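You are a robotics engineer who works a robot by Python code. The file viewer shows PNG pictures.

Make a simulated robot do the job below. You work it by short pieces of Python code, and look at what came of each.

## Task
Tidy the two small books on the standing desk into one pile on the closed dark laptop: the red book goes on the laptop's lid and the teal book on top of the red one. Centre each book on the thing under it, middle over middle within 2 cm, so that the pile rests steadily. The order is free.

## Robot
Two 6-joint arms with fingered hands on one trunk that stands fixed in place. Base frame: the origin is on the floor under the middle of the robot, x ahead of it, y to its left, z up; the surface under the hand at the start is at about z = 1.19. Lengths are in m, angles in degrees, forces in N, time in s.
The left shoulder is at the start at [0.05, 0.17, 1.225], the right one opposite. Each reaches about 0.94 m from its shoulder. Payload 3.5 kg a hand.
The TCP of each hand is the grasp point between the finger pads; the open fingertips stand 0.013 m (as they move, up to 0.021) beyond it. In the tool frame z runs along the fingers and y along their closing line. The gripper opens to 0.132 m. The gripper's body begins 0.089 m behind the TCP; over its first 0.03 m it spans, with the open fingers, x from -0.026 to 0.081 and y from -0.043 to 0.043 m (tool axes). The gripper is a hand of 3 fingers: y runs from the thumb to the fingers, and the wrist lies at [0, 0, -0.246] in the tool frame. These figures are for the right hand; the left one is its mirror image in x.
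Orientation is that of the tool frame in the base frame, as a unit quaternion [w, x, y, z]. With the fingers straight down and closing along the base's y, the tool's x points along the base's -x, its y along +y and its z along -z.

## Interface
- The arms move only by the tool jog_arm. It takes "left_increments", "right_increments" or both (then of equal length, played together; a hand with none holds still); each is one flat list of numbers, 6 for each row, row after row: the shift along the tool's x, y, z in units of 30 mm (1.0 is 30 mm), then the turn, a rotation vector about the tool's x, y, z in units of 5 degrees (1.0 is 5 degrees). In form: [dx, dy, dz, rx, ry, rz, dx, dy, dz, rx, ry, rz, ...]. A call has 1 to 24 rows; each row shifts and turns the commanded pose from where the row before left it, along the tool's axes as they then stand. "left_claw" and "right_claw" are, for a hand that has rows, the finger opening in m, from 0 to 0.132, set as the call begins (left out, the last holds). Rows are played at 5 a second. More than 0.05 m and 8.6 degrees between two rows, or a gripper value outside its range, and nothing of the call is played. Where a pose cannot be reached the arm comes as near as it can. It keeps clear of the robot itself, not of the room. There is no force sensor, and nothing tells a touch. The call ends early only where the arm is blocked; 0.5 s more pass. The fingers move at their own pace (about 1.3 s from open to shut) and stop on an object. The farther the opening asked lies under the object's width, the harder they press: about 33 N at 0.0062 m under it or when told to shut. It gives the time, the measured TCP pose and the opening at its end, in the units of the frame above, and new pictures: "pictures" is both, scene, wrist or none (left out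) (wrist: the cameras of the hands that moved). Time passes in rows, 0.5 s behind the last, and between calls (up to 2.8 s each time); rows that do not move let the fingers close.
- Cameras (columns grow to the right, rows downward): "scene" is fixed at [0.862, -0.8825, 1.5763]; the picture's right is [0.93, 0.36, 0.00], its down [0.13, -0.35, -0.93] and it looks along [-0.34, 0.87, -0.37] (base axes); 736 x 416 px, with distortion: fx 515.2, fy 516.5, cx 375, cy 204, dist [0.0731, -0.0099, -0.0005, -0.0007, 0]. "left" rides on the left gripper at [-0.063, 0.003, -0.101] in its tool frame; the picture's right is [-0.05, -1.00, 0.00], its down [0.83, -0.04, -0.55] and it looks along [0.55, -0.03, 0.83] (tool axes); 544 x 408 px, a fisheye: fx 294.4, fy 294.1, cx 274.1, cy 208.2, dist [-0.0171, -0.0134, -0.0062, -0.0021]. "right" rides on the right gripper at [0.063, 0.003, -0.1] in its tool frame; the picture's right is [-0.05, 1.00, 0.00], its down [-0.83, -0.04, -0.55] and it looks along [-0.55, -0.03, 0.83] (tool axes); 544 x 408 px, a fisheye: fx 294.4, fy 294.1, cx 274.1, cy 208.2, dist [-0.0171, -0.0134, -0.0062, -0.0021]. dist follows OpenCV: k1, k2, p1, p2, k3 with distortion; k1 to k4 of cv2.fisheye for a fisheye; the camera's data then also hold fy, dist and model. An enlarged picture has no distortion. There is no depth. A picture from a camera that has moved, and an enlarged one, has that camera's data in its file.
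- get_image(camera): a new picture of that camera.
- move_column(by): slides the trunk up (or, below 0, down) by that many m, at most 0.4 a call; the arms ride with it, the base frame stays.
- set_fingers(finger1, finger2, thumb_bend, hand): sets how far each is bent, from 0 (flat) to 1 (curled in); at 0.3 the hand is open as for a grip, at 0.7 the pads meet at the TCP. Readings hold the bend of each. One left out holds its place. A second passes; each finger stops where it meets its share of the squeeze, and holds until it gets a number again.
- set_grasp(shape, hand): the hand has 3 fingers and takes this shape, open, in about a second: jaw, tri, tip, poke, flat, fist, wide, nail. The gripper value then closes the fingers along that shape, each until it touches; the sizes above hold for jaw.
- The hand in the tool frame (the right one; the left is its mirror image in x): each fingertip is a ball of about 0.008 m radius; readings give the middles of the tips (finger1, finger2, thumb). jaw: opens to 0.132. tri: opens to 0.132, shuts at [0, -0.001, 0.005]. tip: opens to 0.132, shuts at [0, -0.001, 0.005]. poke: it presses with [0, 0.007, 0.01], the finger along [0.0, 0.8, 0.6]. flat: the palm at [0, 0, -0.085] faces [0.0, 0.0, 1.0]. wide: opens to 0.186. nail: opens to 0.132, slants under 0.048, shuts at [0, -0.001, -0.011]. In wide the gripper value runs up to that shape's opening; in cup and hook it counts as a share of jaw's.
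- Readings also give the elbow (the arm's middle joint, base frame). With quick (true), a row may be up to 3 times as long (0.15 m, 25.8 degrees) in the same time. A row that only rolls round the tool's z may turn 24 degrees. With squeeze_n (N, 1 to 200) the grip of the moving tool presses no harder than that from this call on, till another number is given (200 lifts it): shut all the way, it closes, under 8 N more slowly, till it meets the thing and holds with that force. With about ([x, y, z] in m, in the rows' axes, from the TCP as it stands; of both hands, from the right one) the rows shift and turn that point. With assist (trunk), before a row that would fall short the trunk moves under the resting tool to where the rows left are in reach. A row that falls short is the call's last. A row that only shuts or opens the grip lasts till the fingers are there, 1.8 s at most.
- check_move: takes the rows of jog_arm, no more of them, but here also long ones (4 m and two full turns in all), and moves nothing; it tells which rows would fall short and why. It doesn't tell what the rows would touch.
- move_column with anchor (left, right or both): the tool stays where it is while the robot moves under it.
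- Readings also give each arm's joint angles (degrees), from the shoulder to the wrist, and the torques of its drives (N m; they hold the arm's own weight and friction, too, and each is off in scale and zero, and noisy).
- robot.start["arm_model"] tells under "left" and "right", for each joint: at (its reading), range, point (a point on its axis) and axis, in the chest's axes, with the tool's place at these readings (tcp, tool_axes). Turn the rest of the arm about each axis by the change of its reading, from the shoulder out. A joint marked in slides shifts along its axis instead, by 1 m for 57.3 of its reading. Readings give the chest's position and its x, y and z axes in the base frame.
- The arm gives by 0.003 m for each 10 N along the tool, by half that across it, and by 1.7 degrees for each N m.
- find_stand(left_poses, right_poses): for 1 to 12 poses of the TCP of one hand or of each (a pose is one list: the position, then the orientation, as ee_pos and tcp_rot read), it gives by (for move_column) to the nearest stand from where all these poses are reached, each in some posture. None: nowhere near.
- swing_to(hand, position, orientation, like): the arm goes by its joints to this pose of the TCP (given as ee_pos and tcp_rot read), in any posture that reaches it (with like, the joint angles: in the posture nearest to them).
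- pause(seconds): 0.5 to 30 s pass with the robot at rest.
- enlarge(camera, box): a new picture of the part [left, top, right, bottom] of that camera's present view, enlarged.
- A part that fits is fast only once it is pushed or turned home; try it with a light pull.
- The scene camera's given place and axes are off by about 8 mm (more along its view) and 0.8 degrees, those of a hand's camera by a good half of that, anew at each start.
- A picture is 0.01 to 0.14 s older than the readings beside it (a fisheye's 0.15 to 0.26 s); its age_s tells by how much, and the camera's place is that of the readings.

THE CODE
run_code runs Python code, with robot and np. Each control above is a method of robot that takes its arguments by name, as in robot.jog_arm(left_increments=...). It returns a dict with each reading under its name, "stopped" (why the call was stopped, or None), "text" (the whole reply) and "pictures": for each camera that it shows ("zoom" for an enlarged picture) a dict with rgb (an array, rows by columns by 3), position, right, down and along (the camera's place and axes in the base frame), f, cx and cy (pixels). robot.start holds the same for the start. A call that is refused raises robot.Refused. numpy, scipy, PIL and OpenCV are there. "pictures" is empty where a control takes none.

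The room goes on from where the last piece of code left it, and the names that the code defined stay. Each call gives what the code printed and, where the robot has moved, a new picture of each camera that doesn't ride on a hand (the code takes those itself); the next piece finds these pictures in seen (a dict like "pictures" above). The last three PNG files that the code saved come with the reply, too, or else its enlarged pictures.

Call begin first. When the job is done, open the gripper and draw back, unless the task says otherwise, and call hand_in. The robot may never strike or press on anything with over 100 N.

Request:
begin()

```text
The code runs in /workdir/runs/start0.
time_s: 0.0
left_ee_pos: [0.5624, 0.1696, 1.2212]
left_tcp_rot: [0.0, 0.0, 1.0, 0.0]
left_width: 0.132
left_shape: jaw
left_bend: [0.3, 0.3, 0.3]
left_fingertips: [[-0.0123, 0.0739, 0.005], [0.0119, 0.0736, 0.0039], [0.0003, -0.0753, 0.004]]
left_joint angles: [0.0, 114.9, 0.0, 8.2, -0.1, -114.8, 90.0]
left_joint torques: [0.32, 11.59, 0.18, 10.37, -0.05, 0.02, -0.06]
left_elbow: [0.4691, 0.1706, 1.4204]
right_ee_pos: [0.664, -0.0148, 1.2198]
right_tcp_rot: [0.0, -0.001, 1.0, -0.001]
right_width: 0.1317
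right_shape: jaw
right_bend: [0.3, 0.3, 0.3]
right_fingertips: [[0.0121, 0.074, 0.0045], [-0.0126, 0.0743, 0.005], [-0.0001, -0.0755, 0.004]]
right_joint angles: [-14.3, 110.5, 0.0, 14.6, 0.0, -110.5, -75.7]
right_joint torques: [0.98, 15.09, 0.41, 9.89, 0.17, -0.21, 0.08]
right_elbow: [0.5709, -0.0365, 1.4264]
trunk travel left (down, up): [-0.71, 0.0]
chest position: [0.0015, 0.0001, 1.2303]
chest axes: [[1.0, 0.0, -0.0011], [0.0, 1.0, -0.0002], [0.0011, 0.0002, 1.0]]
at 0 s; pictures: scene
```

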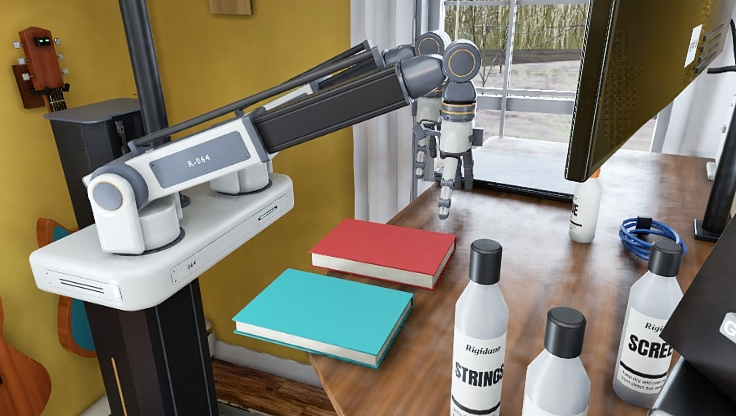

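```python
import numpy as np, cv2
from PIL import Image
print({k:v for k,v in robot.start.items() if k not in('pictures','text')})
for c in ['left','right','scene']:
    r=robot.get_image(camera=c)
    p=r['pictures'][c]
    print({k:v for k,v in p.items() if k!='rgb'})
    Image.fromarray(p['rgb']).resize((p['rgb'].shape[1]*2,p['rgb'].shape[0]*2),Image.LANCZOS).save(f'{c}.png')
```

```text
{'stopped': None, 'time_s': 0.0, 'left_ee_pos': [0.5624, 0.1696, 1.2212], 'left_tcp_rot': [0.0, 0.0, 1.0, 0.0], 'left_width': 0.132, 'left_shape': 'jaw', 'left_bend': [0.3, 0.3, 0.3], 'left_fingertips': [[-0.0123, 0.0739, 0.005], [0.0119, 0.0736, 0.0039], [0.0003, -0.0753, 0.004]], 'left_joint angles': [0.0, 114.9, 0.0, 8.2, -0.1, -114.8, 90.0], 'left_joint torques': [0.32, 11.59, 0.18, 10.37, -0.05, 0.02, -0.06], 'left_elbow': [0.4691, 0.1706, 1.4204], 'right_ee_pos': [0.664, -0.0148, 1.2198], 'right_tcp_rot': [0.0, -0.001, 1.0, -0.001], 'right_width': 0.1317, 'right_shape': 'jaw', 'right_bend': [0.3, 0.3, 0.3], 'right_fingertips': [[0.0121, 0.074, 0.0045], [-0.0126, 0.0743, 0.005], [-0.0001, -0.0755, 0.004]], 'right_joint angles': [-14.3, 110.5, 0.0, 14.6, 0.0, -110.5, -75.7], 'right_joint torques': [0.98, 15.09, 0.41, 9.89, 0.17, -0.21, 0.08], 'right_elbow': [0.5709, -0.0365, 1.4264], 'trunk travel left (down, up)': [-0.71, 0.0], 'chest position': [0.0015, 0.0001, 1.2303], 'chest axes': [[1.0, 0.0, -0.0011], [0.0, 1.0, -0.0002], [0.0011, 0.0002, 1.0]], 'arm_model': {'left': {'at': [-0.02, 114.9, 0.0, 8.22, -0.06, -114.79, 89.99], 'range': [[-107.0, 107.0], [38.0, 138.0], [0.0, 0.0], [0.0, 16.0], [-164.0, 164.0], [-115.0, 115.0], [-172.0, 172.0]], 'point': [[0.0488, 0.1698, -0.1352], [0.0487, 0.1698, -0.0052], [0.3207, 0.1696, 0.1214], [0.4688, 0.1695, 0.1904], [0.4688, 0.1695, 0.1904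], [0.5595, 0.1695, 0.2325], [0.5597, 0.1696, 0.1675]], 'axis': [[-0.0011, -0.0002, 1.0], [-0.0004, -1.0, -0.0002], [0.0, 0.0, 0.0], [0.9066, -0.0004, 0.4219], [-0.9066, 0.0004, -0.4219], [0.0, -1.0, -0.0012], [-0.003, -0.0012, 1.0]], 'slides': [False, False, False, True, False, False, False], 'tcp': [0.5602, 0.1698, -0.0138], 'tool_axes': [[-1.0, 0.0001, -0.003], [0.0001, 1.0, 0.0012], [0.003, 0.0012, -1.0]]}, 'right': {'at': [-14.31, 110.55, 0.0, 14.61, 0.02, -110.53, -75.67], 'range': [[-107.0, 107.0], [38.0, 138.0], [0.0, 0.0], [0.0, 16.0], [-164.0, 164.0], [-115.0, 115.0], [-172.0, 172.0]], 'point': [[0.0488, -0.1702, -0.1352], [0.0487, -0.1702, -0.0052], [0.3208, -0.1008, 0.1004], [0.5703, -0.0372, 0.1972], [0.5703, -0.0372, 0.1972], [0.661, -0.014, 0.2324], [0.661, -0.014, 0.1674]], 'axis': [[0.0011, 0.0002, -1.0], [0.2472, -0.969, 0.0001], [0.0, 0.0, 0.0], [0.9069, 0.2314, 0.352], [0.9069, 0.2314, 0.352], [0.2473, -0.9689, -0.0002], [0.0014, 0.0006, -1.0]], 'slides': [False, False, False, True, False, False, False], 'tcp': [0.6613, -0.0139, -0.0139], 'tool_axes': [[-1.0, 0.0001, -0.0014], [0.0001, 1.0, 0.0006], [0.0014, 0.0006, -1.0]]}}}
{'position': array([0.6244, 0.1727, 1.3197]), 'right': array([ 5.080e-02, -9.988e-01, -7.000e-04]), 'down': array([-0.8314, -0.0427,  0.5541]), 'along': array([-0.5534, -0.0275, -0.8324]), 'f': 294.4, 'cx': 274.1, 'cy': 208.2, 'fy': 294.1, 'dist': array([-0.0171, -0.0134, -0.0062, -0.0021]), 'model': 'fisheye', 'age_s': 0.21}
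{'position': array([ 0.6006, -0.0116,  1.3222]), 'right': array([ 5.140e-02,  9.986e-01, -4.000e-04]), 'down': array([ 0.8312, -0.0426,  0.5543]), 'along': array([ 0.5535, -0.0288, -0.8323]), 'f': 294.4, 'cx': 274.1, 'cy': 208.2, 'fy': 294.1, 'dist': array([-0.0171, -0.0134, -0.0062, -0.0021]), 'model': 'fisheye', 'age_s': 0.212}
{'position': array([ 0.862 , -0.8825,  1.5763]), 'right': array([0.9315, 0.3638, 0.    ]), 'down': array([ 0.1348, -0.3451, -0.9289]), 'along': array([-0.3379,  0.8652, -0.3704]), 'f': 515.2, 'cx': 375.0, 'cy': 204.0, 'fy': 516.5, 'dist': array([ 0.0731, -0.0099, -0.0005, -0.0007,  0.    ]), 'model': 'radial', 'age_s': 0.03}
at 0 s; pictures: left.png, right.png, scene.png
```

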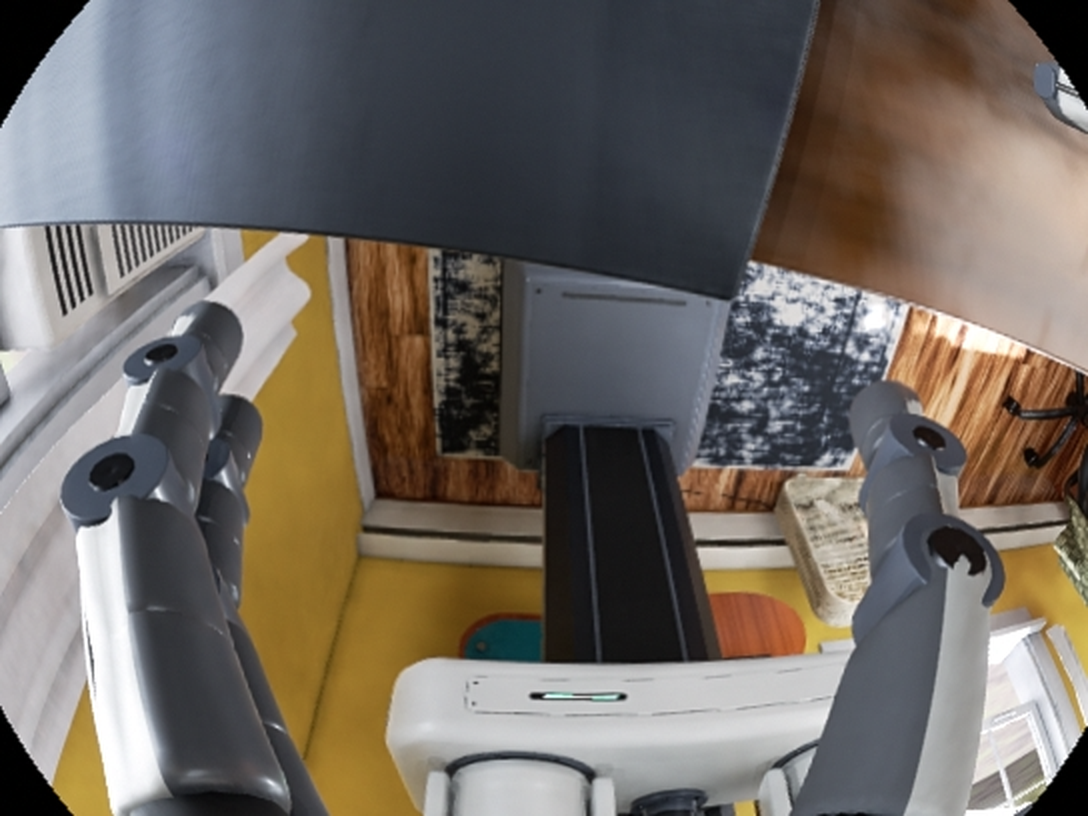

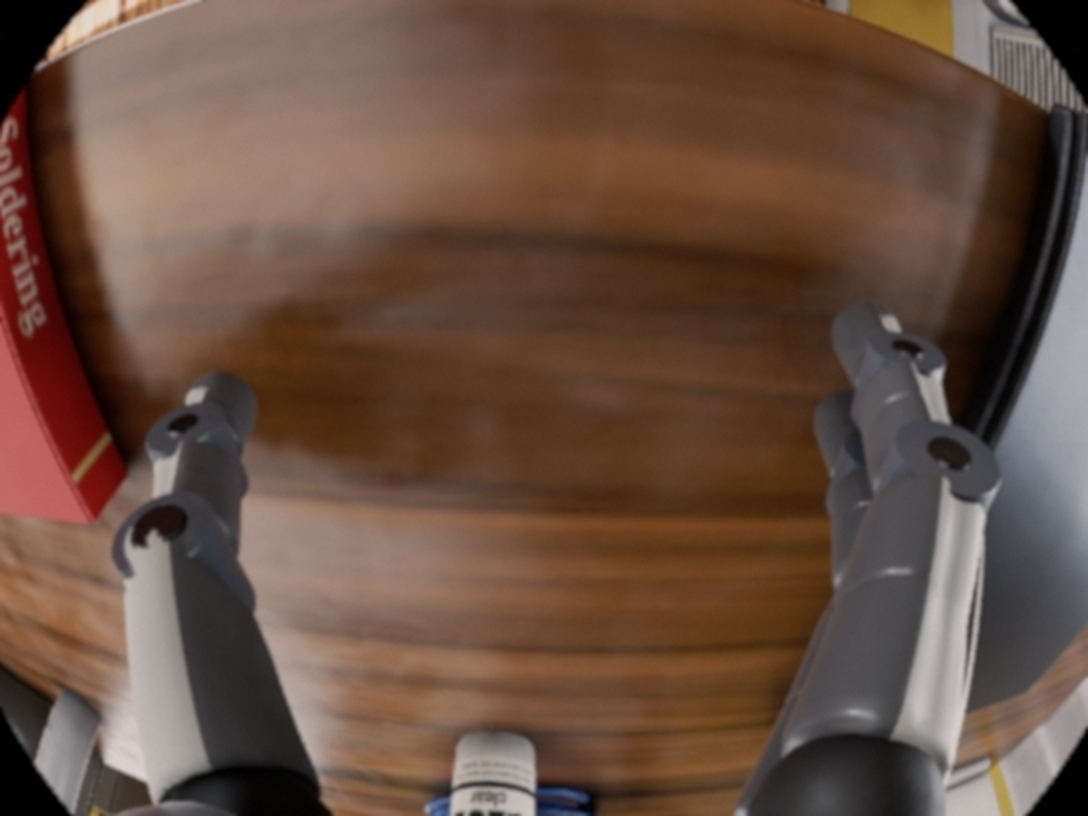

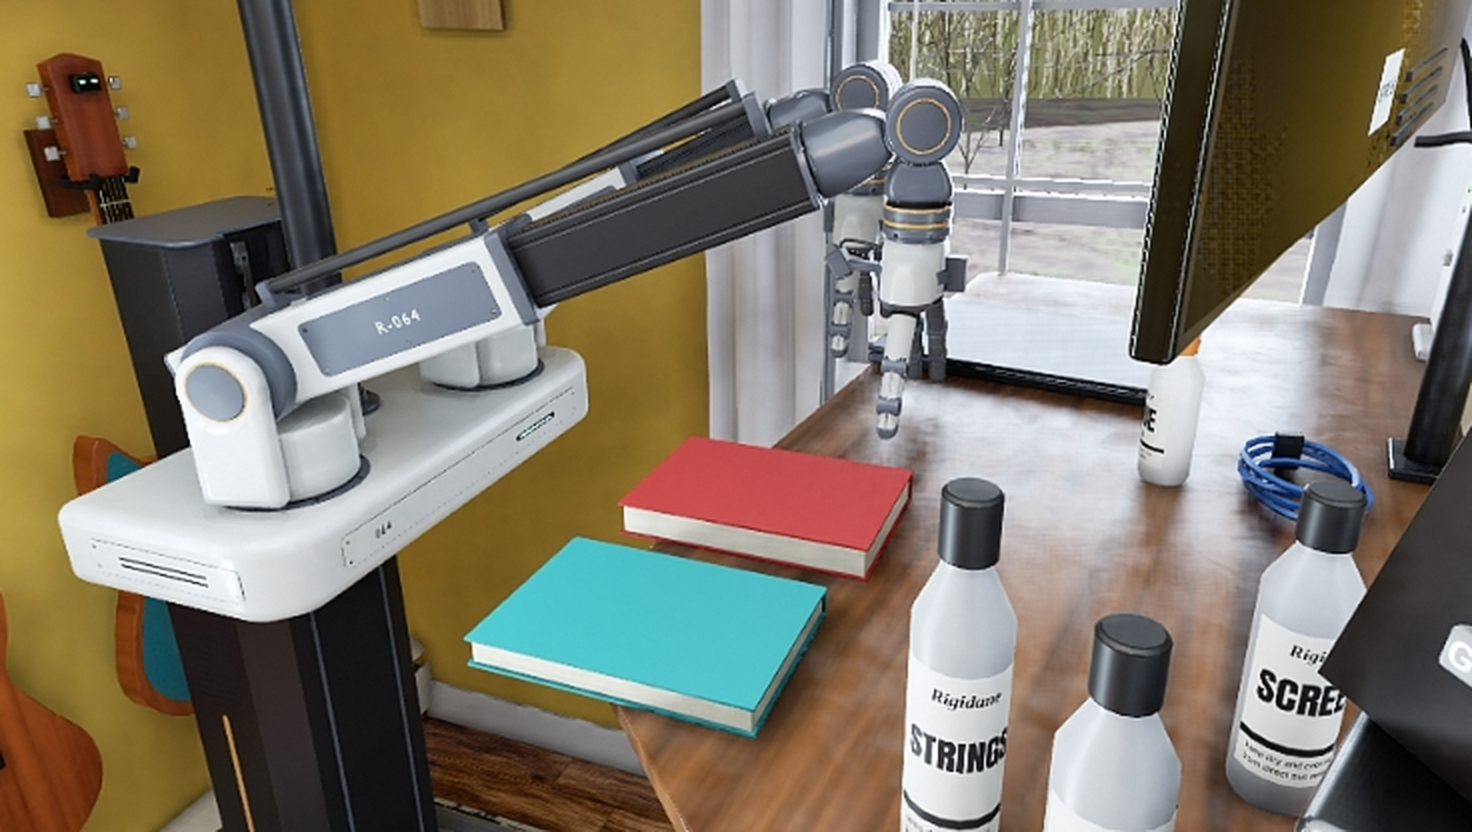

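```python
from scipy.spatial.transform import Rotation as Rot
def camR(p): return np.array([p['right'],p['down'],p['along']]).T
def ray(p,u,v):
    K=np.array([[p['f'],0,p['cx']],[0,p.get('fy',p['f']),p['cy']],[0,0,1.]])
    pt=np.array([[[u,v]]],float)
    m=p.get('model')
    if m=='fisheye':
        xd=(u-p['cx'])/p['f']; yd=(v-p['cy'])/p['fy']; td=np.hypot(xd,yd); k=p['dist']; t=td
        for _ in range(30):
            f=t*(1+k[0]*t**2+k[1]*t**4+k[2]*t**6+k[3]*t**8)-td
            df=1+3*k[0]*t**2+5*k[1]*t**4+7*k[2]*t**6+9*k[3]*t**8
            t-=f/df
        d=np.array([np.sin(t)*xd/td,np.sin(t)*yd/td,np.cos(t)])
    elif m=='radial':
        n=cv2.undistortPoints(pt,K,np.array(p['dist'],float))[0,0]; d=np.array([n[0],n[1],1])
    else:
        d=np.array([(u-p['cx'])/p['f'],(v-p['cy'])/p.get('fy',p['f']),1])
    d=camR(p)@d
    return np.array(p['position'],float),d/np.linalg.norm(d)
def onz(p,u,v,z):
    o,d=ray(p,u,v); return o+d*(z-o[2])/d[2]
def proj(p,X):
    X=np.atleast_2d(np.array(X,float))
    c=(X-np.array(p['position']))@camR(p)
    m=p.get('model'); fy=p.get('fy',p['f'])
    if m=='fisheye':
        r=np.hypot(c[:,0],c[:,1]); t=np.arctan2(r,c[:,2]); k=p['dist']
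        td=t*(1+k[0]*t**2+k[1]*t**4+k[2]*t**6+k[3]*t**8)
        x=c[:,0]/r*td; y=c[:,1]/r*td
    else:
        x=c[:,0]/c[:,2]; y=c[:,1]/c[:,2]
        if m=='radial':
            k1,k2,p1,p2,k3=p['dist']; r2=x*x+y*y; s=1+k1*r2+k2*r2**2+k3*r2**3
            x,y=x*s+2*p1*x*y+p2*(r2+2*x*x), y*s+p1*(r2+2*y*y)+2*p2*x*y
    return np.c_[x*p['f']+p['cx'],y*fy+p['cy']]
def tri(rays):
    A=np.zeros((3,3)); b=np.zeros(3)
    for o,d in rays:
        M=np.eye(3)-np.outer(d,d); A+=M; b+=M@o
    X=np.linalg.solve(A,b)
    return X,[float(np.linalg.norm(np.cross(X-o,d))) for o,d in rays]
np.set_printoptions(precision=4,suppress=True)
P0={c:robot.get_image(camera=c)['pictures'][c] for c in ['left','right','scene']}
z1=robot.enlarge(camera='scene',box=[220,200,470,380])['pictures']['zoom']
z2=robot.enlarge(camera='scene',box=[400,110,700,250])['pictures']['zoom']
for z in (z1,z2): print(z['rgb'].shape,{k:v for k,v in z.items() if k!='rgb'})
```

```text
(416, 736, 3) {'position': array([ 0.862 , -0.8825,  1.5763]), 'right': array([0.9315, 0.3638, 0.    ]), 'down': array([ 0.1348, -0.3451, -0.9289]), 'along': array([-0.3379,  0.8652, -0.3704]), 'f': 1203.4, 'cx': 436.9, 'cy': 9.2, 'age_s': 0.03}
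(416, 736, 3) {'position': array([ 0.862 , -0.8825,  1.5763]), 'right': array([0.9315, 0.3638, 0.    ]), 'down': array([ 0.1348, -0.3451, -0.9289]), 'along': array([-0.3379,  0.8652, -0.3704]), 'f': 1298.1, 'cx': -62.9, 'cy': 268.0, 'age_s': 0.03}
at 0 s; pictures: 008_zoom.png, 009_zoom.png
```

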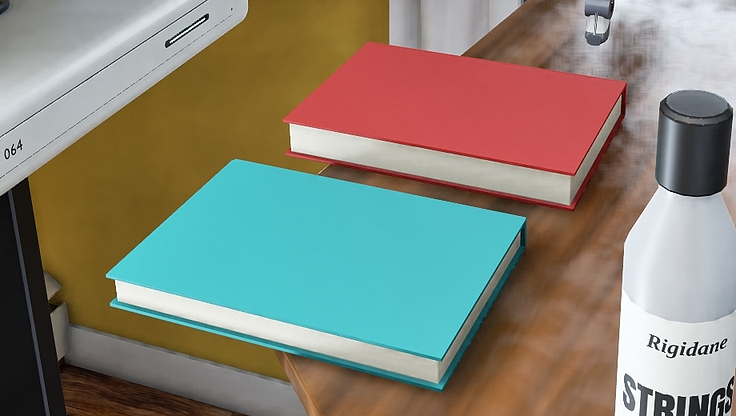

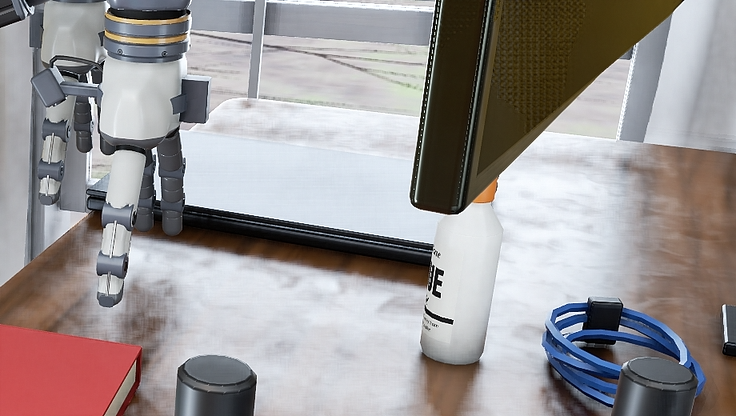

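```python
print(tri([ray(P0['right'],95/2-.25,521/2-.25),ray(z1,627,82)]))
print(tri([ray(P0['right'],126/2-.25,470/2-.25),ray(z1,625,117)]))
print('laptop corner',tri([ray(P0['left'],730/2-.25,298/2-.25),ray(z2,88,190)]))
for zt in (1.17,1.18,1.19,1.2):
    R=np.array([onz(z1,u,v,zt) for u,v in [(283,120),(574,174),(627,82),(369,42)]])
    T=np.array([onz(z1,u,v,zt) for u,v in [(106,276),(441,360),(526,217),(235,159)]])
    for n,Q in (('red',R),('teal',T)):
        print(zt,n,Q[:,:2].round(3).tolist(),np.linalg.norm(Q-np.roll(Q,-1,0),axis=1))
```

```text
(array([ 0.7059, -0.1553,  1.2274]), [0.009447315951011694, 0.009447315951011717])
(array([ 0.7056, -0.1566,  1.2021]), [0.009960431503276827, 0.009960431503276603])
laptop corner (array([0.5954, 0.1418, 1.2307]), [0.004493746365944971, 0.004493746365944928])
1.17 red [[0.466, -0.181], [0.688, -0.181], [0.688, -0.024], [0.465, -0.025]] [0.222  0.1572 0.2232 0.1564]
1.17 teal [[0.464, -0.397], [0.675, -0.397], [0.674, -0.245], [0.463, -0.246]] [0.2105 0.152  0.2111 0.1509]
1.18 red [[0.476, -0.199], [0.692, -0.198], [0.692, -0.045], [0.475, -0.046]] [0.2166 0.1533 0.2177 0.1525]
1.18 teal [[0.474, -0.409], [0.679, -0.409], [0.679, -0.261], [0.473, -0.262]] [0.2053 0.1482 0.2059 0.1472]
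1.19 red [[0.485, -0.216], [0.696, -0.215], [0.697, -0.066], [0.484, -0.067]] [0.2111 0.1495 0.2122 0.1487]
1.19 teal [[0.484, -0.421], [0.684, -0.421], [0.683, -0.277], [0.483, -0.277]] [0.2001 0.1445 0.2007 0.1434]
1.2 red [[0.495, -0.233], [0.701, -0.233], [0.701, -0.087], [0.494, -0.088]] [0.2057 0.1456 0.2067 0.1448]
1.2 teal [[0.494, -0.433], [0.689, -0.433], [0.688, -0.292], [0.492, -0.293]] [0.195  0.1408 0.1955 0.1397]
at 0 s; pictures: none, as the robot has not moved
```

```python
from scipy.optimize import least_squares
def q2R(q): return Rot.from_quat([q[1],q[2],q[3],q[0]]).as_matrix()
def R2q(R):
    q=Rot.from_matrix(R).as_quat(); return [float(q[3]),float(q[0]),float(q[1]),float(q[2])]
RD=np.diag([-1.,1,-1])
def ori(lean=0,yaw=0,roll=0,side=0):
    # lean: fingers pointing forward from straight down; yaw about base z; roll about tool z
    return Rot.from_euler('z',yaw,degrees=True).as_matrix()@Rot.from_euler('x',side,degrees=True).as_matrix()@Rot.from_euler('y',-lean,degrees=True).as_matrix()@RD@Rot.from_euler('z',roll,degrees=True).as_matrix()
AM=robot.start['arm_model']; CH=np.array(robot.start['chest position'])
def fk(h,q,ch=None):
    m=AM[h]; p=np.array(m['tcp']); R=np.array(m['tool_axes']).T
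    for j in range(6,-1,-1):
        d=q[j]-m['at'][j]; a=np.array(m['axis'][j])
        if np.linalg.norm(a)<.5: continue
        a=a/np.linalg.norm(a)
        if m['slides'][j]: p=p+a*d/57.3
        else:
            Q=Rot.from_rotvec(a*np.radians(d)).as_matrix(); o=np.array(m['point'][j]); p=o+Q@(p-o); R=Q@R
    return p+(CH if ch is None else ch)+np.array([0.001,0,0.004]),R
def ik(h,p,R,q0=None):
    q0=np.array(S[h+'_joint angles'] if q0 is None else q0,float); idx=[0,1,3,4,5,6]
    def f(x):
        q=np.zeros(7); q[idx]=x; pp,RR=fk(h,q)
        return np.r_[(pp-p)*1000,Rot.from_matrix(RR@R.T).as_rotvec()*300]
    s=least_squares(f,q0[idx]); q=np.zeros(7); q[idx]=s.x
    rg=np.array(AM[h]['range']); ok=np.all(q>=rg[:,0]-1e-6)&np.all(q<=rg[:,1]+1e-6)
    return q.round(1),bool(ok)
S=dict(robot.start)
CMD={h:(np.array(S[h+'_ee_pos']),q2R(S[h+'_tcp_rot'])) for h in('left','right')}
def pose(h): return np.array(S[h+'_ee_pos']),q2R(S[h+'_tcp_rot'])
def upd(r):
    S.update({k:v for k,v in r.items() if k!='pictures'}); return r
def mkrows(p0,R0,p1,R1,step=0.02,astep=5,n=None):
    rv=Rot.from_matrix(R0.T@R1).as_rotvec()
    if n is None: n=max(1,int(np.ceil(max(np.linalg.norm(p1-p0)/step,np.degrees(np.linalg.norm(rv))/astep))))
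    rows=[];R=R0
    for i in range(n):
        rows.append(np.r_[R.T@(p1-p0)/n/0.03,np.degrees(rv)/n/5]); R=R@Rot.from_rotvec(rv/n).as_matrix()
    return rows
def show(h):
    p,R=pose(h); pc,Rc=CMD[h]
    print(h,'t',S['time_s'],'pos',p,'err',(p-pc).round(4),'roterr',np.degrees(Rot.from_matrix(R@Rc.T).as_rotvec()).round(1),'w',S[h+'_width'],'q',S[h+'_joint angles'],'stop',S['stopped'])
def check(h,p,R):
    rows=mkrows(*CMD[h],np.array(p,float),R,step=0.04,astep=8)[:24]
    r=robot.check_move(**{h+'_increments':[float(x) for x in np.ravel(rows)]}); print(r['text'])
def go(h,p,R=None,step=0.02,astep=5,claw=None,n=None,quiet=False,**kw):
    p=np.array(p,float); R=CMD[h][1] if R is None else R
    rows=mkrows(*CMD[h],p,R,step,astep,n)
    for i in range(0,len(rows),24):
        a={h+'_increments':[float(x) for x in np.ravel(rows[i:i+24])]}
        if claw is not None: a[h+'_claw']=claw
        r=upd(robot.jog_arm(**a,**kw))
        if r['stopped']:
            print('STOPPED',r['text']); CMD[h]=pose(h); return False
    CMD[h]=(p,R)
    if not quiet: show(h)
    return True
def snap(c,name=None,sc=2):
    p=robot.get_image(camera=c)['pictures'][c]
    if name: Image.fromarray(p['rgb']).resize((p['rgb'].shape[1]*sc,p['rgb'].shape[0]*sc),Image.LANCZOS).save(name+'.png')
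    return p
print(ori(45)[:,2])
print(fk('left',S['left_joint angles']), fk('right',S['right_joint angles']))
print(ik('left',np.array([0.55,0.17,1.25]),ori(15)),ik('left',np.array([0.6,0.22,1.42]),ori(55)))
check('left',[0.55,0.17,1.25],ori(15))
```

```text
[ 0.7071  0.     -0.7071]
(array([0.5623, 0.1702, 1.2204]), array([[-1.    , -0.0007,  0.0028],
       [-0.0007,  1.    ,  0.0018],
       [-0.0028,  0.0018, -1.    ]])) (array([ 0.6638, -0.014 ,  1.2198]), array([[-1.    , -0.0001,  0.0011],
       [-0.0001,  1.    ,  0.0002],
       [-0.0011,  0.0002, -1.    ]]))
(array([   0. ,  120.7,    0. ,    4.9,    0. , -105.8,   90. ]), True) (array([  8.2, 133.4,   0. ,   3.6,   6.9, -78.8,  83.9]), True)
every row is in reach
left fingertips at the last pose, as now bent (base frame): [[0.562, 0.244, 1.247], [0.539, 0.244, 1.241], [0.55, 0.095, 1.245]]
at 0 s; pictures: scene
```

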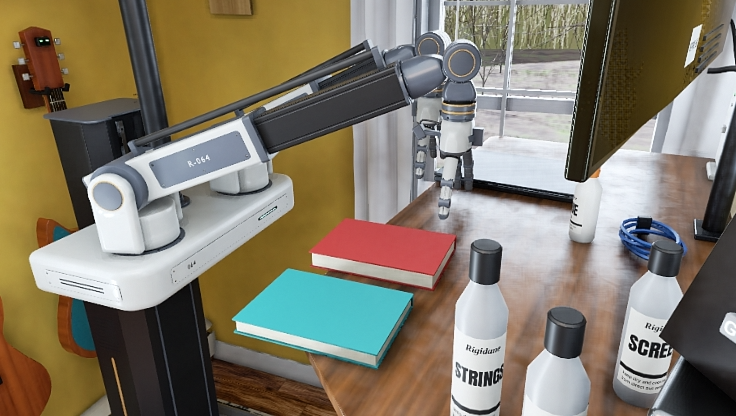

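```python
go('left',[0.55,0.17,1.25],ori(15))
go('left',[0.6,0.22,1.42],ori(58))
L1=snap('left','L1')
S1=snap('scene','S1')
```

```text
left t 2.1 pos [0.5481 0.1719 1.2485] err [-0.0019  0.0019 -0.0015] roterr [ 0.2 -0.2  0. ] w 0.132 q [0.0, 120.7, 0.0, 4.7, -0.1, -105.4, 89.9] stop None
left t 5.3 pos [0.5998 0.2196 1.4181] err [-0.0002 -0.0004 -0.0019] roterr [ 0.1 -0.2 -0.2] w 0.132 q [8.4, 132.9, 0.0, 2.7, 7.4, -75.2, 83.4] stop None
at 5 s; pictures: scene, L1.png, S1.png
```

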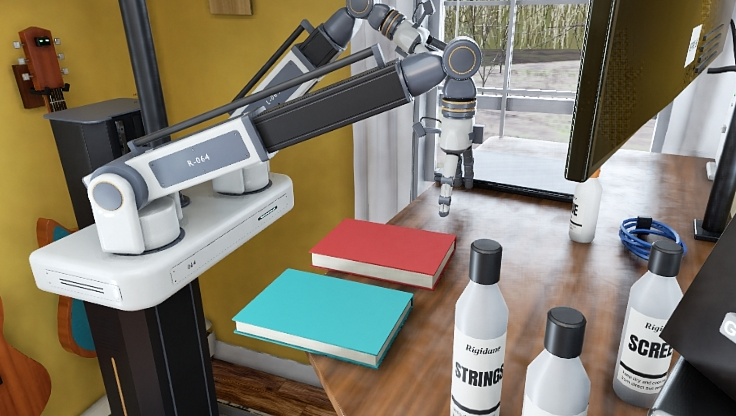

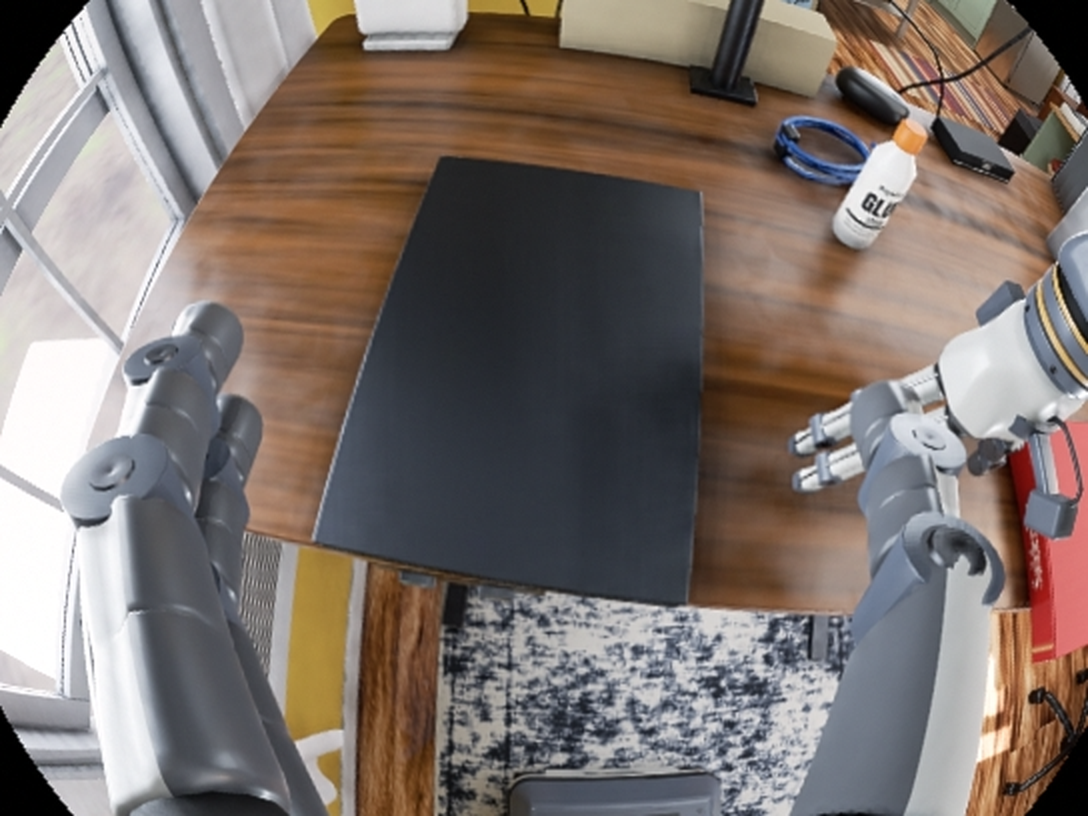

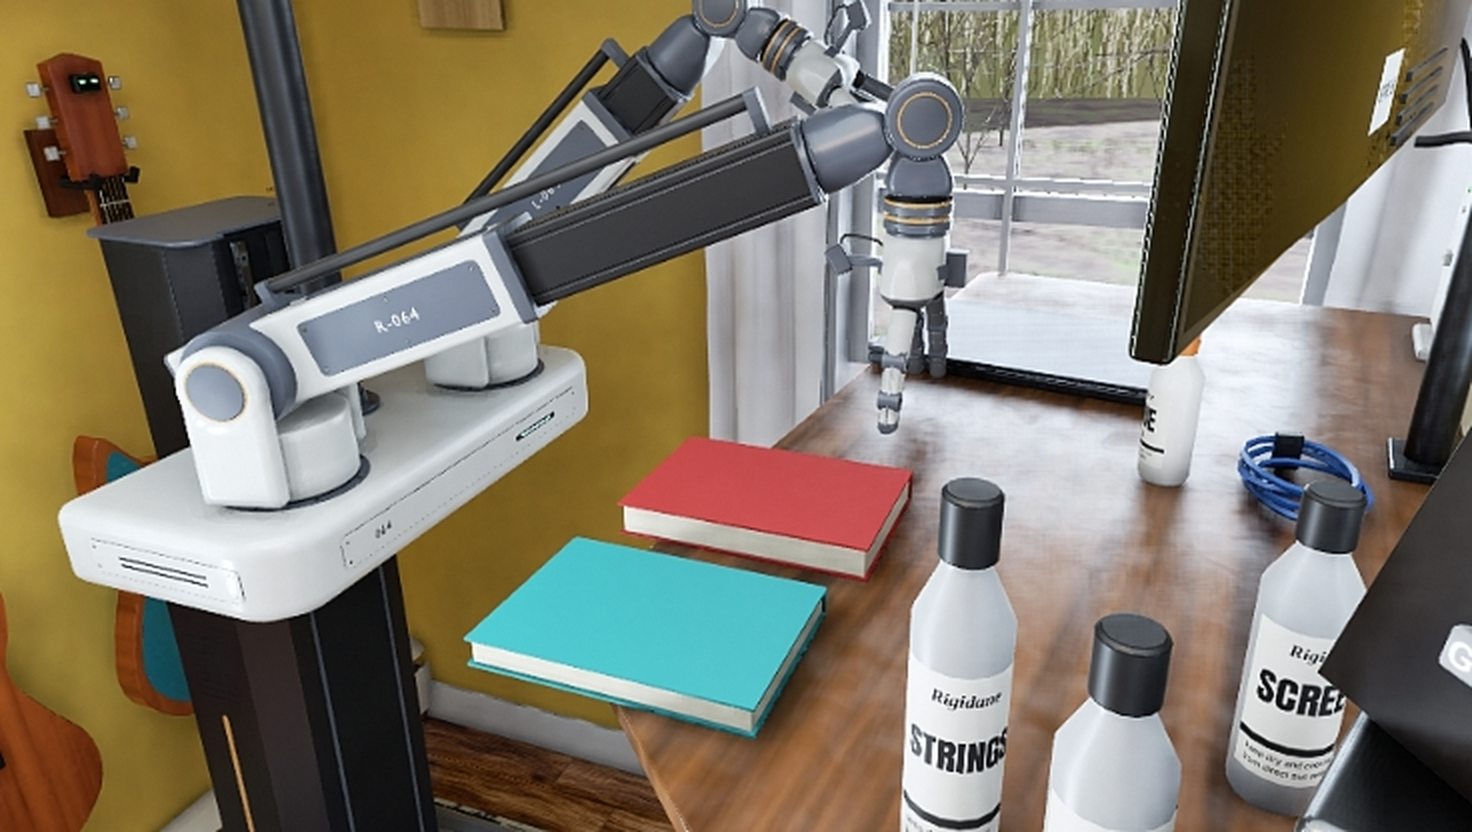

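```python
print(S['text'])
go('left',[0.62,0.36,1.40],ori(55))
L2=snap('left','L2')
go('left',[0.70,0.24,1.38],ori(50))
L3=snap('left','L3')
print(S['chest position'],S['right_ee_pos'])
```

```text
time_s: 5.3
left_ee_pos: [0.5998, 0.2196, 1.4181]
left_tcp_rot: [0.486, 0.002, 0.874, 0.0]
left_width: 0.132
left_shape: jaw
left_bend: [0.3, 0.3, 0.3]
left_fingertips: [[-0.0123, 0.0739, 0.005], [0.0119, 0.0736, 0.0039], [0.0003, -0.0753, 0.004]]
left_joint angles: [8.4, 132.9, 0.0, 2.7, 7.4, -75.2, 83.4]
left_joint torques: [0.2, 8.57, 0.49, 16.89, 0.04, 0.83, 0.05]
left_elbow: [0.3143, 0.2094, 1.4762]
right_ee_pos: [0.6639, -0.0123, 1.2246]
right_tcp_rot: [-0.001, -0.001, 1.0, -0.001]
right_width: 0.1317
right_shape: jaw
right_bend: [0.3, 0.3, 0.3]
right_fingertips: [[0.0121, 0.074, 0.0045], [-0.0126, 0.0743, 0.005], [-0.0001, -0.0755, 0.004]]
right_joint angles: [-14.3, 110.9, 0.0, 14.7, 0.0, -110.9, -75.7]
right_joint torques: [0.97, 14.68, 0.42, 9.87, 0.17, -0.25, 0.11]
right_elbow: [0.575, -0.0364, 1.4308]
left joints allow a turn about the tool's z of: [250.0, -80.0]
trunk travel left (down, up): [-0.71, 0.0]
chest position: [0.0013, 0.0002, 1.2302]
chest axes: [[1.0, 0.0, -0.0009], [0.0, 1.0, -0.0003], [0.0009, 0.0003, 1.0]]
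left t 7.5 pos [0.6198 0.3606 1.3993] err [-0.0002  0.0006 -0.0007] roterr [ 0.2 -0.2 -0. ] w 0.132 q [27.4, 126.8, 0.0, 5.5, 22.9, -75.9, 67.5] stop None
left t 10.4 pos [0.7001 0.2404 1.3787] err [ 0.0001  0.0004 -0.0013] roterr [-0.2 -0.2  0.2] w 0.132 q [8.7, 123.4, 0.0, 7.8, 6.9, -73.6, 82.7] stop None
[0.0014, 0.0002, 1.2303] [0.6651, -0.0129, 1.2219]
at 10 s; pictures: scene, L2.png, L3.png
```

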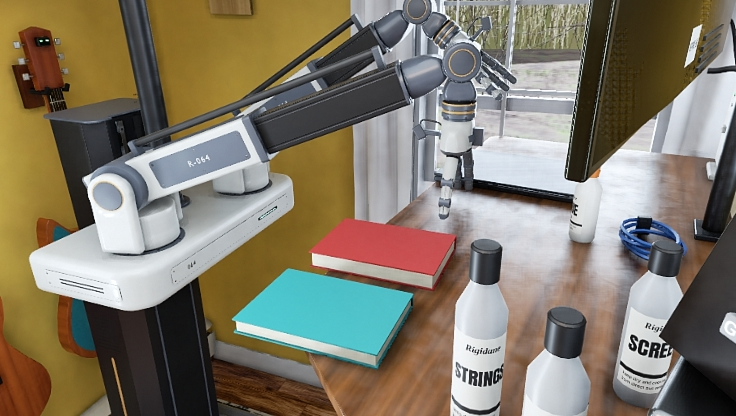

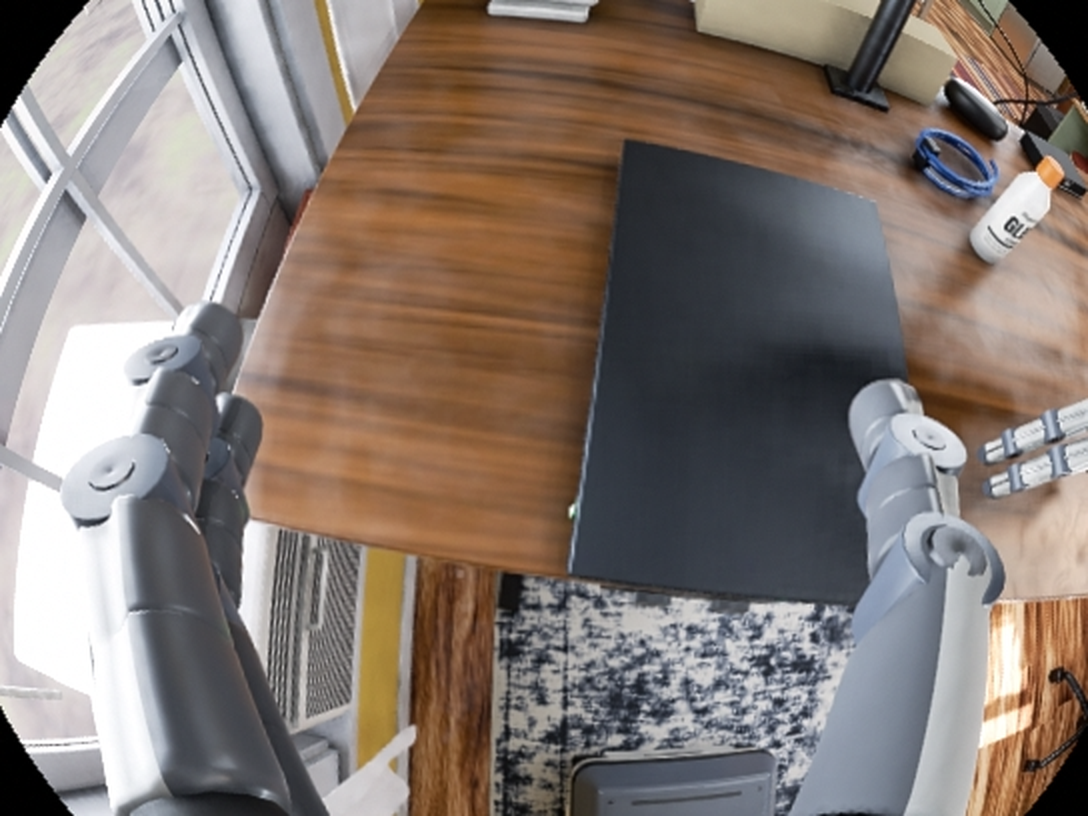

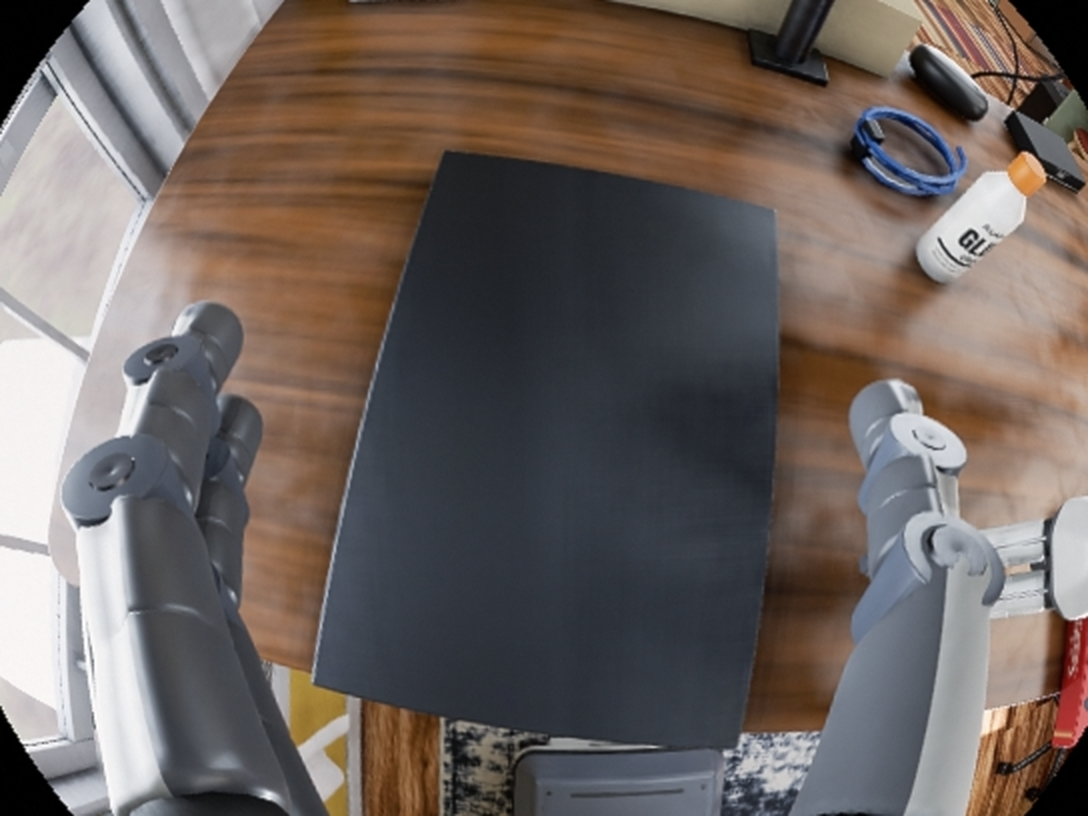

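```python
def r2(p,u,v): return ray(p,u/2-.25,v/2-.25)
lap={'nl':[(L1,313,541),(L2,570,573),(L3,312,683)],'nr':[(L1,688,604),(L3,737,750),(P0['left'],730,298)],
'fr':[(L1,702,192),(L2,876,201),(L3,776,210)],'fl':[(L1,440,156),(L2,624,140),(L3,445,151)]}
LC=[]
for k,v in lap.items():
    X,e=tri([r2(*a) for a in v]); LC.append(X); print(k,X,np.round(e,4))
LC=np.array(LC); print(LC.mean(0),np.linalg.norm(LC-np.roll(LC,-1,0),axis=1))
print('arm base',tri([r2(L1,756,105),r2(L2,888,111),r2(L3,827,86)]))
print('glue top',tri([r2(L1,913,128),r2(L2,1052,166),r2(L3,1031,166)]))
for a in [([0.665,-0.013,1.26],ori(15)),([0.62,-0.1,1.36],ori(45)),([0.62,-0.1,1.36],ori(45,roll=180)),([0.62,-0.26,1.36],ori(45,roll=180))]:
    print(ik('right',np.array(a[0]),a[1]))
```

```text
nl [0.6055 0.3413 1.2172] [0.0004 0.0005 0.0006]
nr [0.5806 0.1346 1.2123] [0.0008 0.0033 0.003 ]
fr [0.8841 0.0979 1.2161] [0.0009 0.0008 0.0013]
fl [0.9114 0.3044 1.2146] [0.0009 0.0013 0.0012]
[0.7454 0.2196 1.2151] [0.2083 0.3058 0.2083 0.3082]
arm base (array([1.05  , 0.0102, 1.2009]), [0.0009102306313197836, 0.0011266990191753485, 0.0015860641952919123])
glue top (array([ 0.8835, -0.0468,  1.3221]), [0.0009413146627019168, 0.002350475042942341, 0.002080479216676357])
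(array([ -15.9,  115.1,    0. ,   12.1,   -4.1, -100.7,  -75.3]), True)
(array([-10.1, 127.2,   0. ,   4.8,  -7.2, -82.8, -81.9]), True)
(array([ -10.1,  127.2,    0. ,    4.8,   -7.2,  -82.8, -261.9]), False)
(array([  12.8,  127. ,    0. ,    5. ,    9.1,  -82.8, -280.3]), False)
at 10 s; pictures: none, as the robot has not moved
```

```python
go('right',[0.665,-0.013,1.26],ori(15))
go('right',[0.60,-0.12,1.38],ori(48))
go('right',[0.60,-0.12,1.38],ori(48,roll=-90),astep=8)
go('right',[0.60,-0.12,1.38],ori(48,roll=-180),astep=8)
R1=snap('right','R1')
go('right',[0.60,-0.28,1.38],ori(48,roll=-180))
R2=snap('right','R2')
```

```text
right t 12.5 pos [ 0.6646 -0.0112  1.2586] err [-0.0004  0.0018 -0.0014] roterr [ 0.2 -0.2 -0.1] w 0.1317 q [-16.0, 115.1, 0.0, 12.0, -4.0, -100.4, -75.2] stop None
right t 14.8 pos [ 0.5986 -0.118   1.3798] err [-0.0014  0.002  -0.0002] roterr [0.3 0.1 0.1] w 0.1317 q [-7.9, 130.5, 0.0, 3.7, -5.7, -82.9, -83.8] stop None
right t 17.8 pos [ 0.5976 -0.1173  1.3783] err [-0.0024  0.0027 -0.0017] roterr [ 0.1 -0.2 -0.8] w 0.1317 q [-8.6, 130.5, 0.0, 3.6, -7.0, -82.8, -172.7] stop None
right t 18.0 pos [ 0.5976 -0.1171  1.3783] err [-0.0024  0.0029 -0.0017] roterr [ 67.2  -0.6 -60.9] w 0.1317 q [-8.6, 130.5, 0.0, 3.6, -6.9, -82.8, -172.6] stop None
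right t 19.4 pos [ 0.5587 -0.1165  1.3321] err [-0.0413  0.1635 -0.0479] roterr [ 67.3  -0.5 -60.9] w 0.1317 q [-9.8, 129.2, 0.0, 0.2, -7.8, -81.6, -171.5] stop None
at 19 s; pictures: scene, R1.png, R2.png
```

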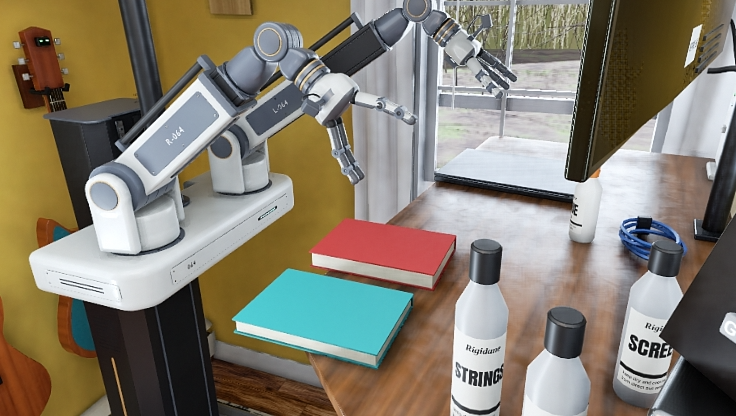

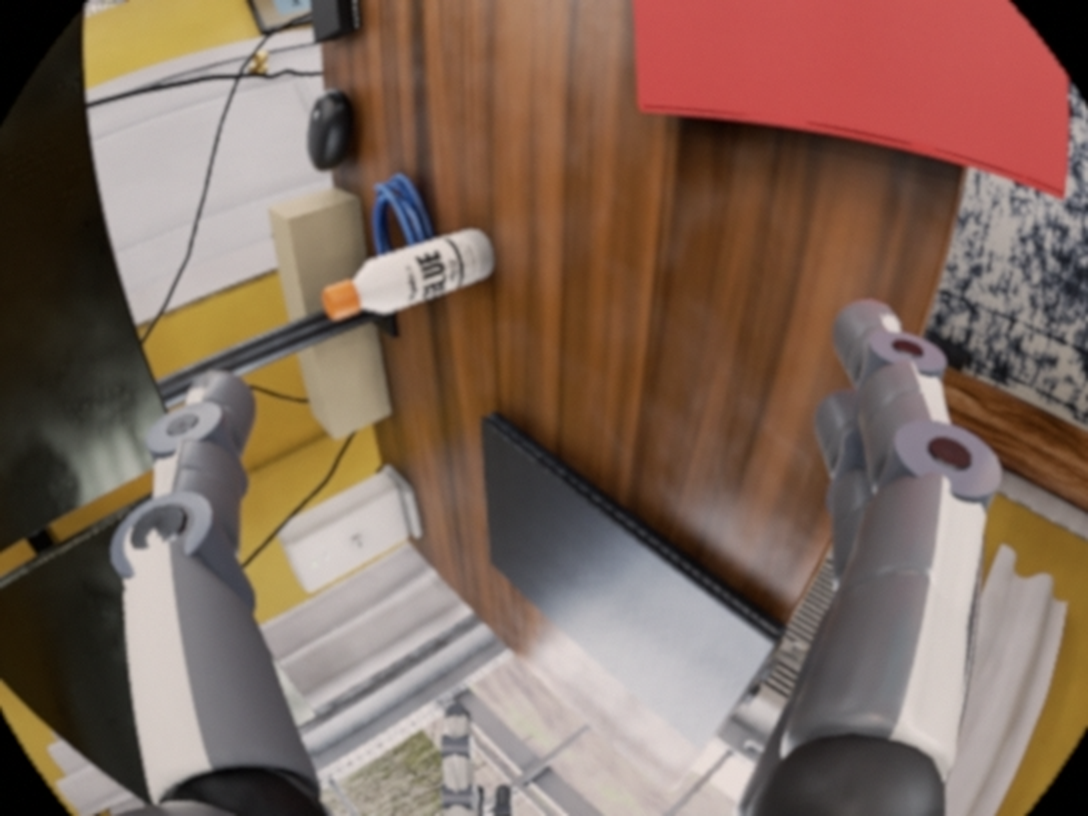

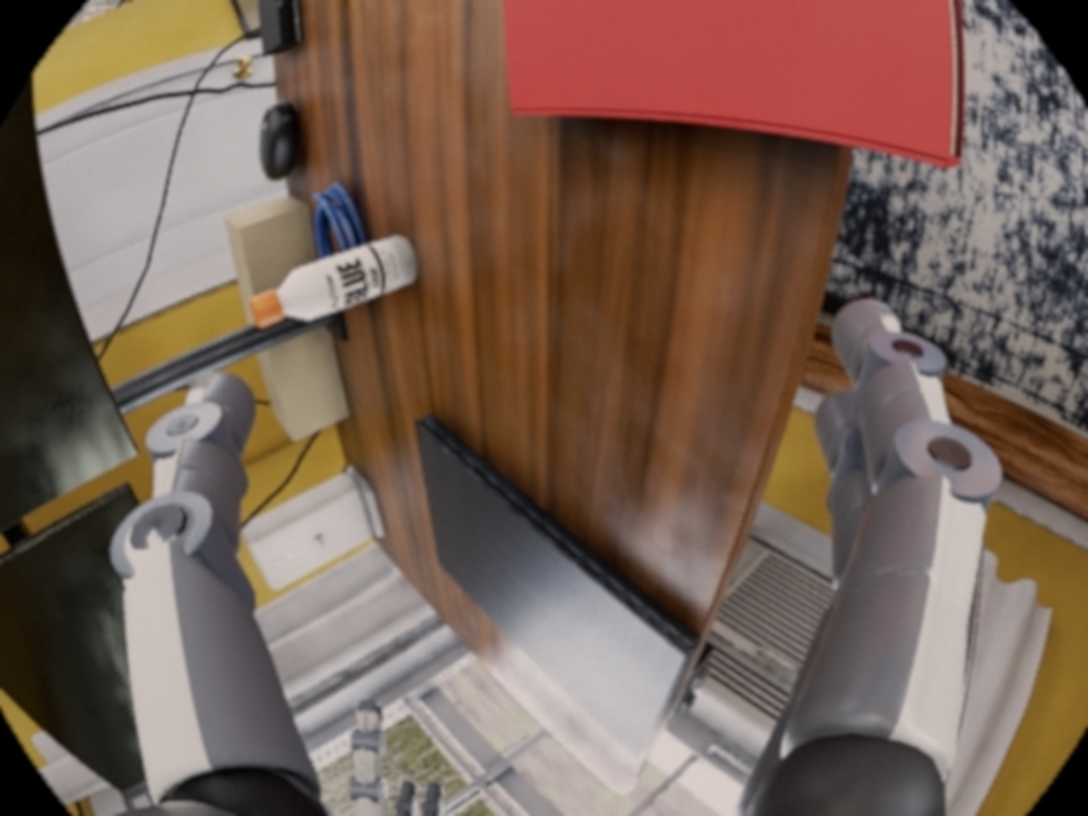

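```python
print(S['text'])
def go(h,p,R=None,step=0.02,astep=5,claw=None,n=None,quiet=False,tol=0.012,**kw):
    p=np.array(p,float); R=CMD[h][1] if R is None else R
    rows=mkrows(*CMD[h],p,R,step,astep,n)
    if len(rows)<=24:
        t=robot.check_move(**{h+'_increments':[float(x) for x in np.ravel(rows)]})['text']
        if 'every row is in reach' not in t: raise RuntimeError(t)
    for i in range(0,len(rows),24):
        a={h+'_increments':[float(x) for x in np.ravel(rows[i:i+24])]}
        if claw is not None: a[h+'_claw']=claw
        r=upd(robot.jog_arm(**a,**kw))
        if r['stopped'] or 'short' in r['text']:
            CMD[h]=pose(h); raise RuntimeError(r['text'])
    CMD[h]=(p,R)
    if not quiet: show(h)
    pp,RR=pose(h)
    if np.linalg.norm(pp-p)>tol or np.degrees(Rot.from_matrix(RR@R.T).magnitude())>4:
        raise RuntimeError('pose error '+r['text'])
    return True
CMD['right']=pose('right')
go('right',[0.60,-0.12,1.38],ori(48,roll=-60),astep=8)
go('right',[0.60,-0.12,1.38],ori(48,roll=60),astep=8)
go('right',[0.60,-0.12,1.38],ori(48,roll=180),astep=8)
R3=snap('right','R3')
go('right',[0.60,-0.28,1.38],ori(48,roll=180))
R4=snap('right','R4')
```

```text
time_s: 19.4
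left_ee_pos: [0.7015, 0.2404, 1.381]
left_tcp_rot: [0.425, -0.002, 0.905, 0.0]
left_width: 0.132
left_shape: jaw
left_bend: [0.3, 0.3, 0.3]
left_fingertips: [[-0.0123, 0.0739, 0.005], [0.0119, 0.0736, 0.0039], [0.0003, -0.0753, 0.004]]
left_joint angles: [8.7, 123.7, 0.0, 7.9, 6.9, -73.8, 82.7]
left_joint torques: [0.72, 11.17, 0.34, 13.75, 0.05, 0.72, -0.03]
left_elbow: [0.4247, 0.225, 1.4803]
right_ee_pos: [0.5587, -0.1165, 1.3321]
right_tcp_rot: [0.288, -0.64, 0.651, -0.289]
right_width: 0.1317
right_shape: jaw
right_bend: [0.3, 0.3, 0.3]
right_fingertips: [[0.0121, 0.074, 0.0045], [-0.0126, 0.0743, 0.005], [-0.0001, -0.0755, 0.004]]
right_joint angles: [-9.8, 129.2, 0.0, 0.2, -7.8, -81.6, -171.5]
right_joint torques: [0.77, 9.27, 0.31, 16.77, 0.03, 0.4, 0.09]
right_elbow: [0.2996, -0.1276, 1.43]
right hand out of reach, approached as far as the arm can: row 4 (row 4: joint 3, 6 at its end (1 is at the shoulder); short by 0.009 m and 0.0 degrees)
right joints allow a turn about the tool's z of: [340.0, 0.0]
trunk travel left (down, up): [-0.71, 0.0]
chest position: [0.0011, 0.0001, 1.2303]
chest axes: [[1.0, 0.0, -0.0008], [0.0, 1.0, -0.0002], [0.0008, 0.0002, 1.0]]
right t 20.6 pos [ 0.5974 -0.119   1.3802] err [-0.0026  0.001   0.0002] roterr [0.2 0.5 0. ] w 0.1317 q [-7.9, 130.6, 0.0, 3.7, -5.7, -83.3, -143.8] stop None
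right t 24.1 pos [ 0.5973 -0.1193  1.3815] err [-0.0027  0.0007  0.0015] roterr [ 0.   0.5 -0.2] w 0.1317 q [-8.0, 130.8, 0.0, 3.8, -6.1, -83.5, -23.7] stop None
right t 27.8 pos [ 0.5979 -0.1211  1.3806] err [-0.0021 -0.0011  0.0006] roterr [ 0.2  0.2 -0.3] w 0.1317 q [-7.8, 130.7, 0.0, 3.7, -5.8, -83.1, 96.3] stop None
right t 30.5 pos [ 0.5974 -0.2805  1.3798] err [-0.0026 -0.0005 -0.0002] roterr [ 0.2  0.2 -0.2] w 0.1317 q [16.9, 129.7, 0.0, 4.3, 12.5, -83.3, 77.2] stop None
at 31 s; pictures: scene, R3.png, R4.png
```

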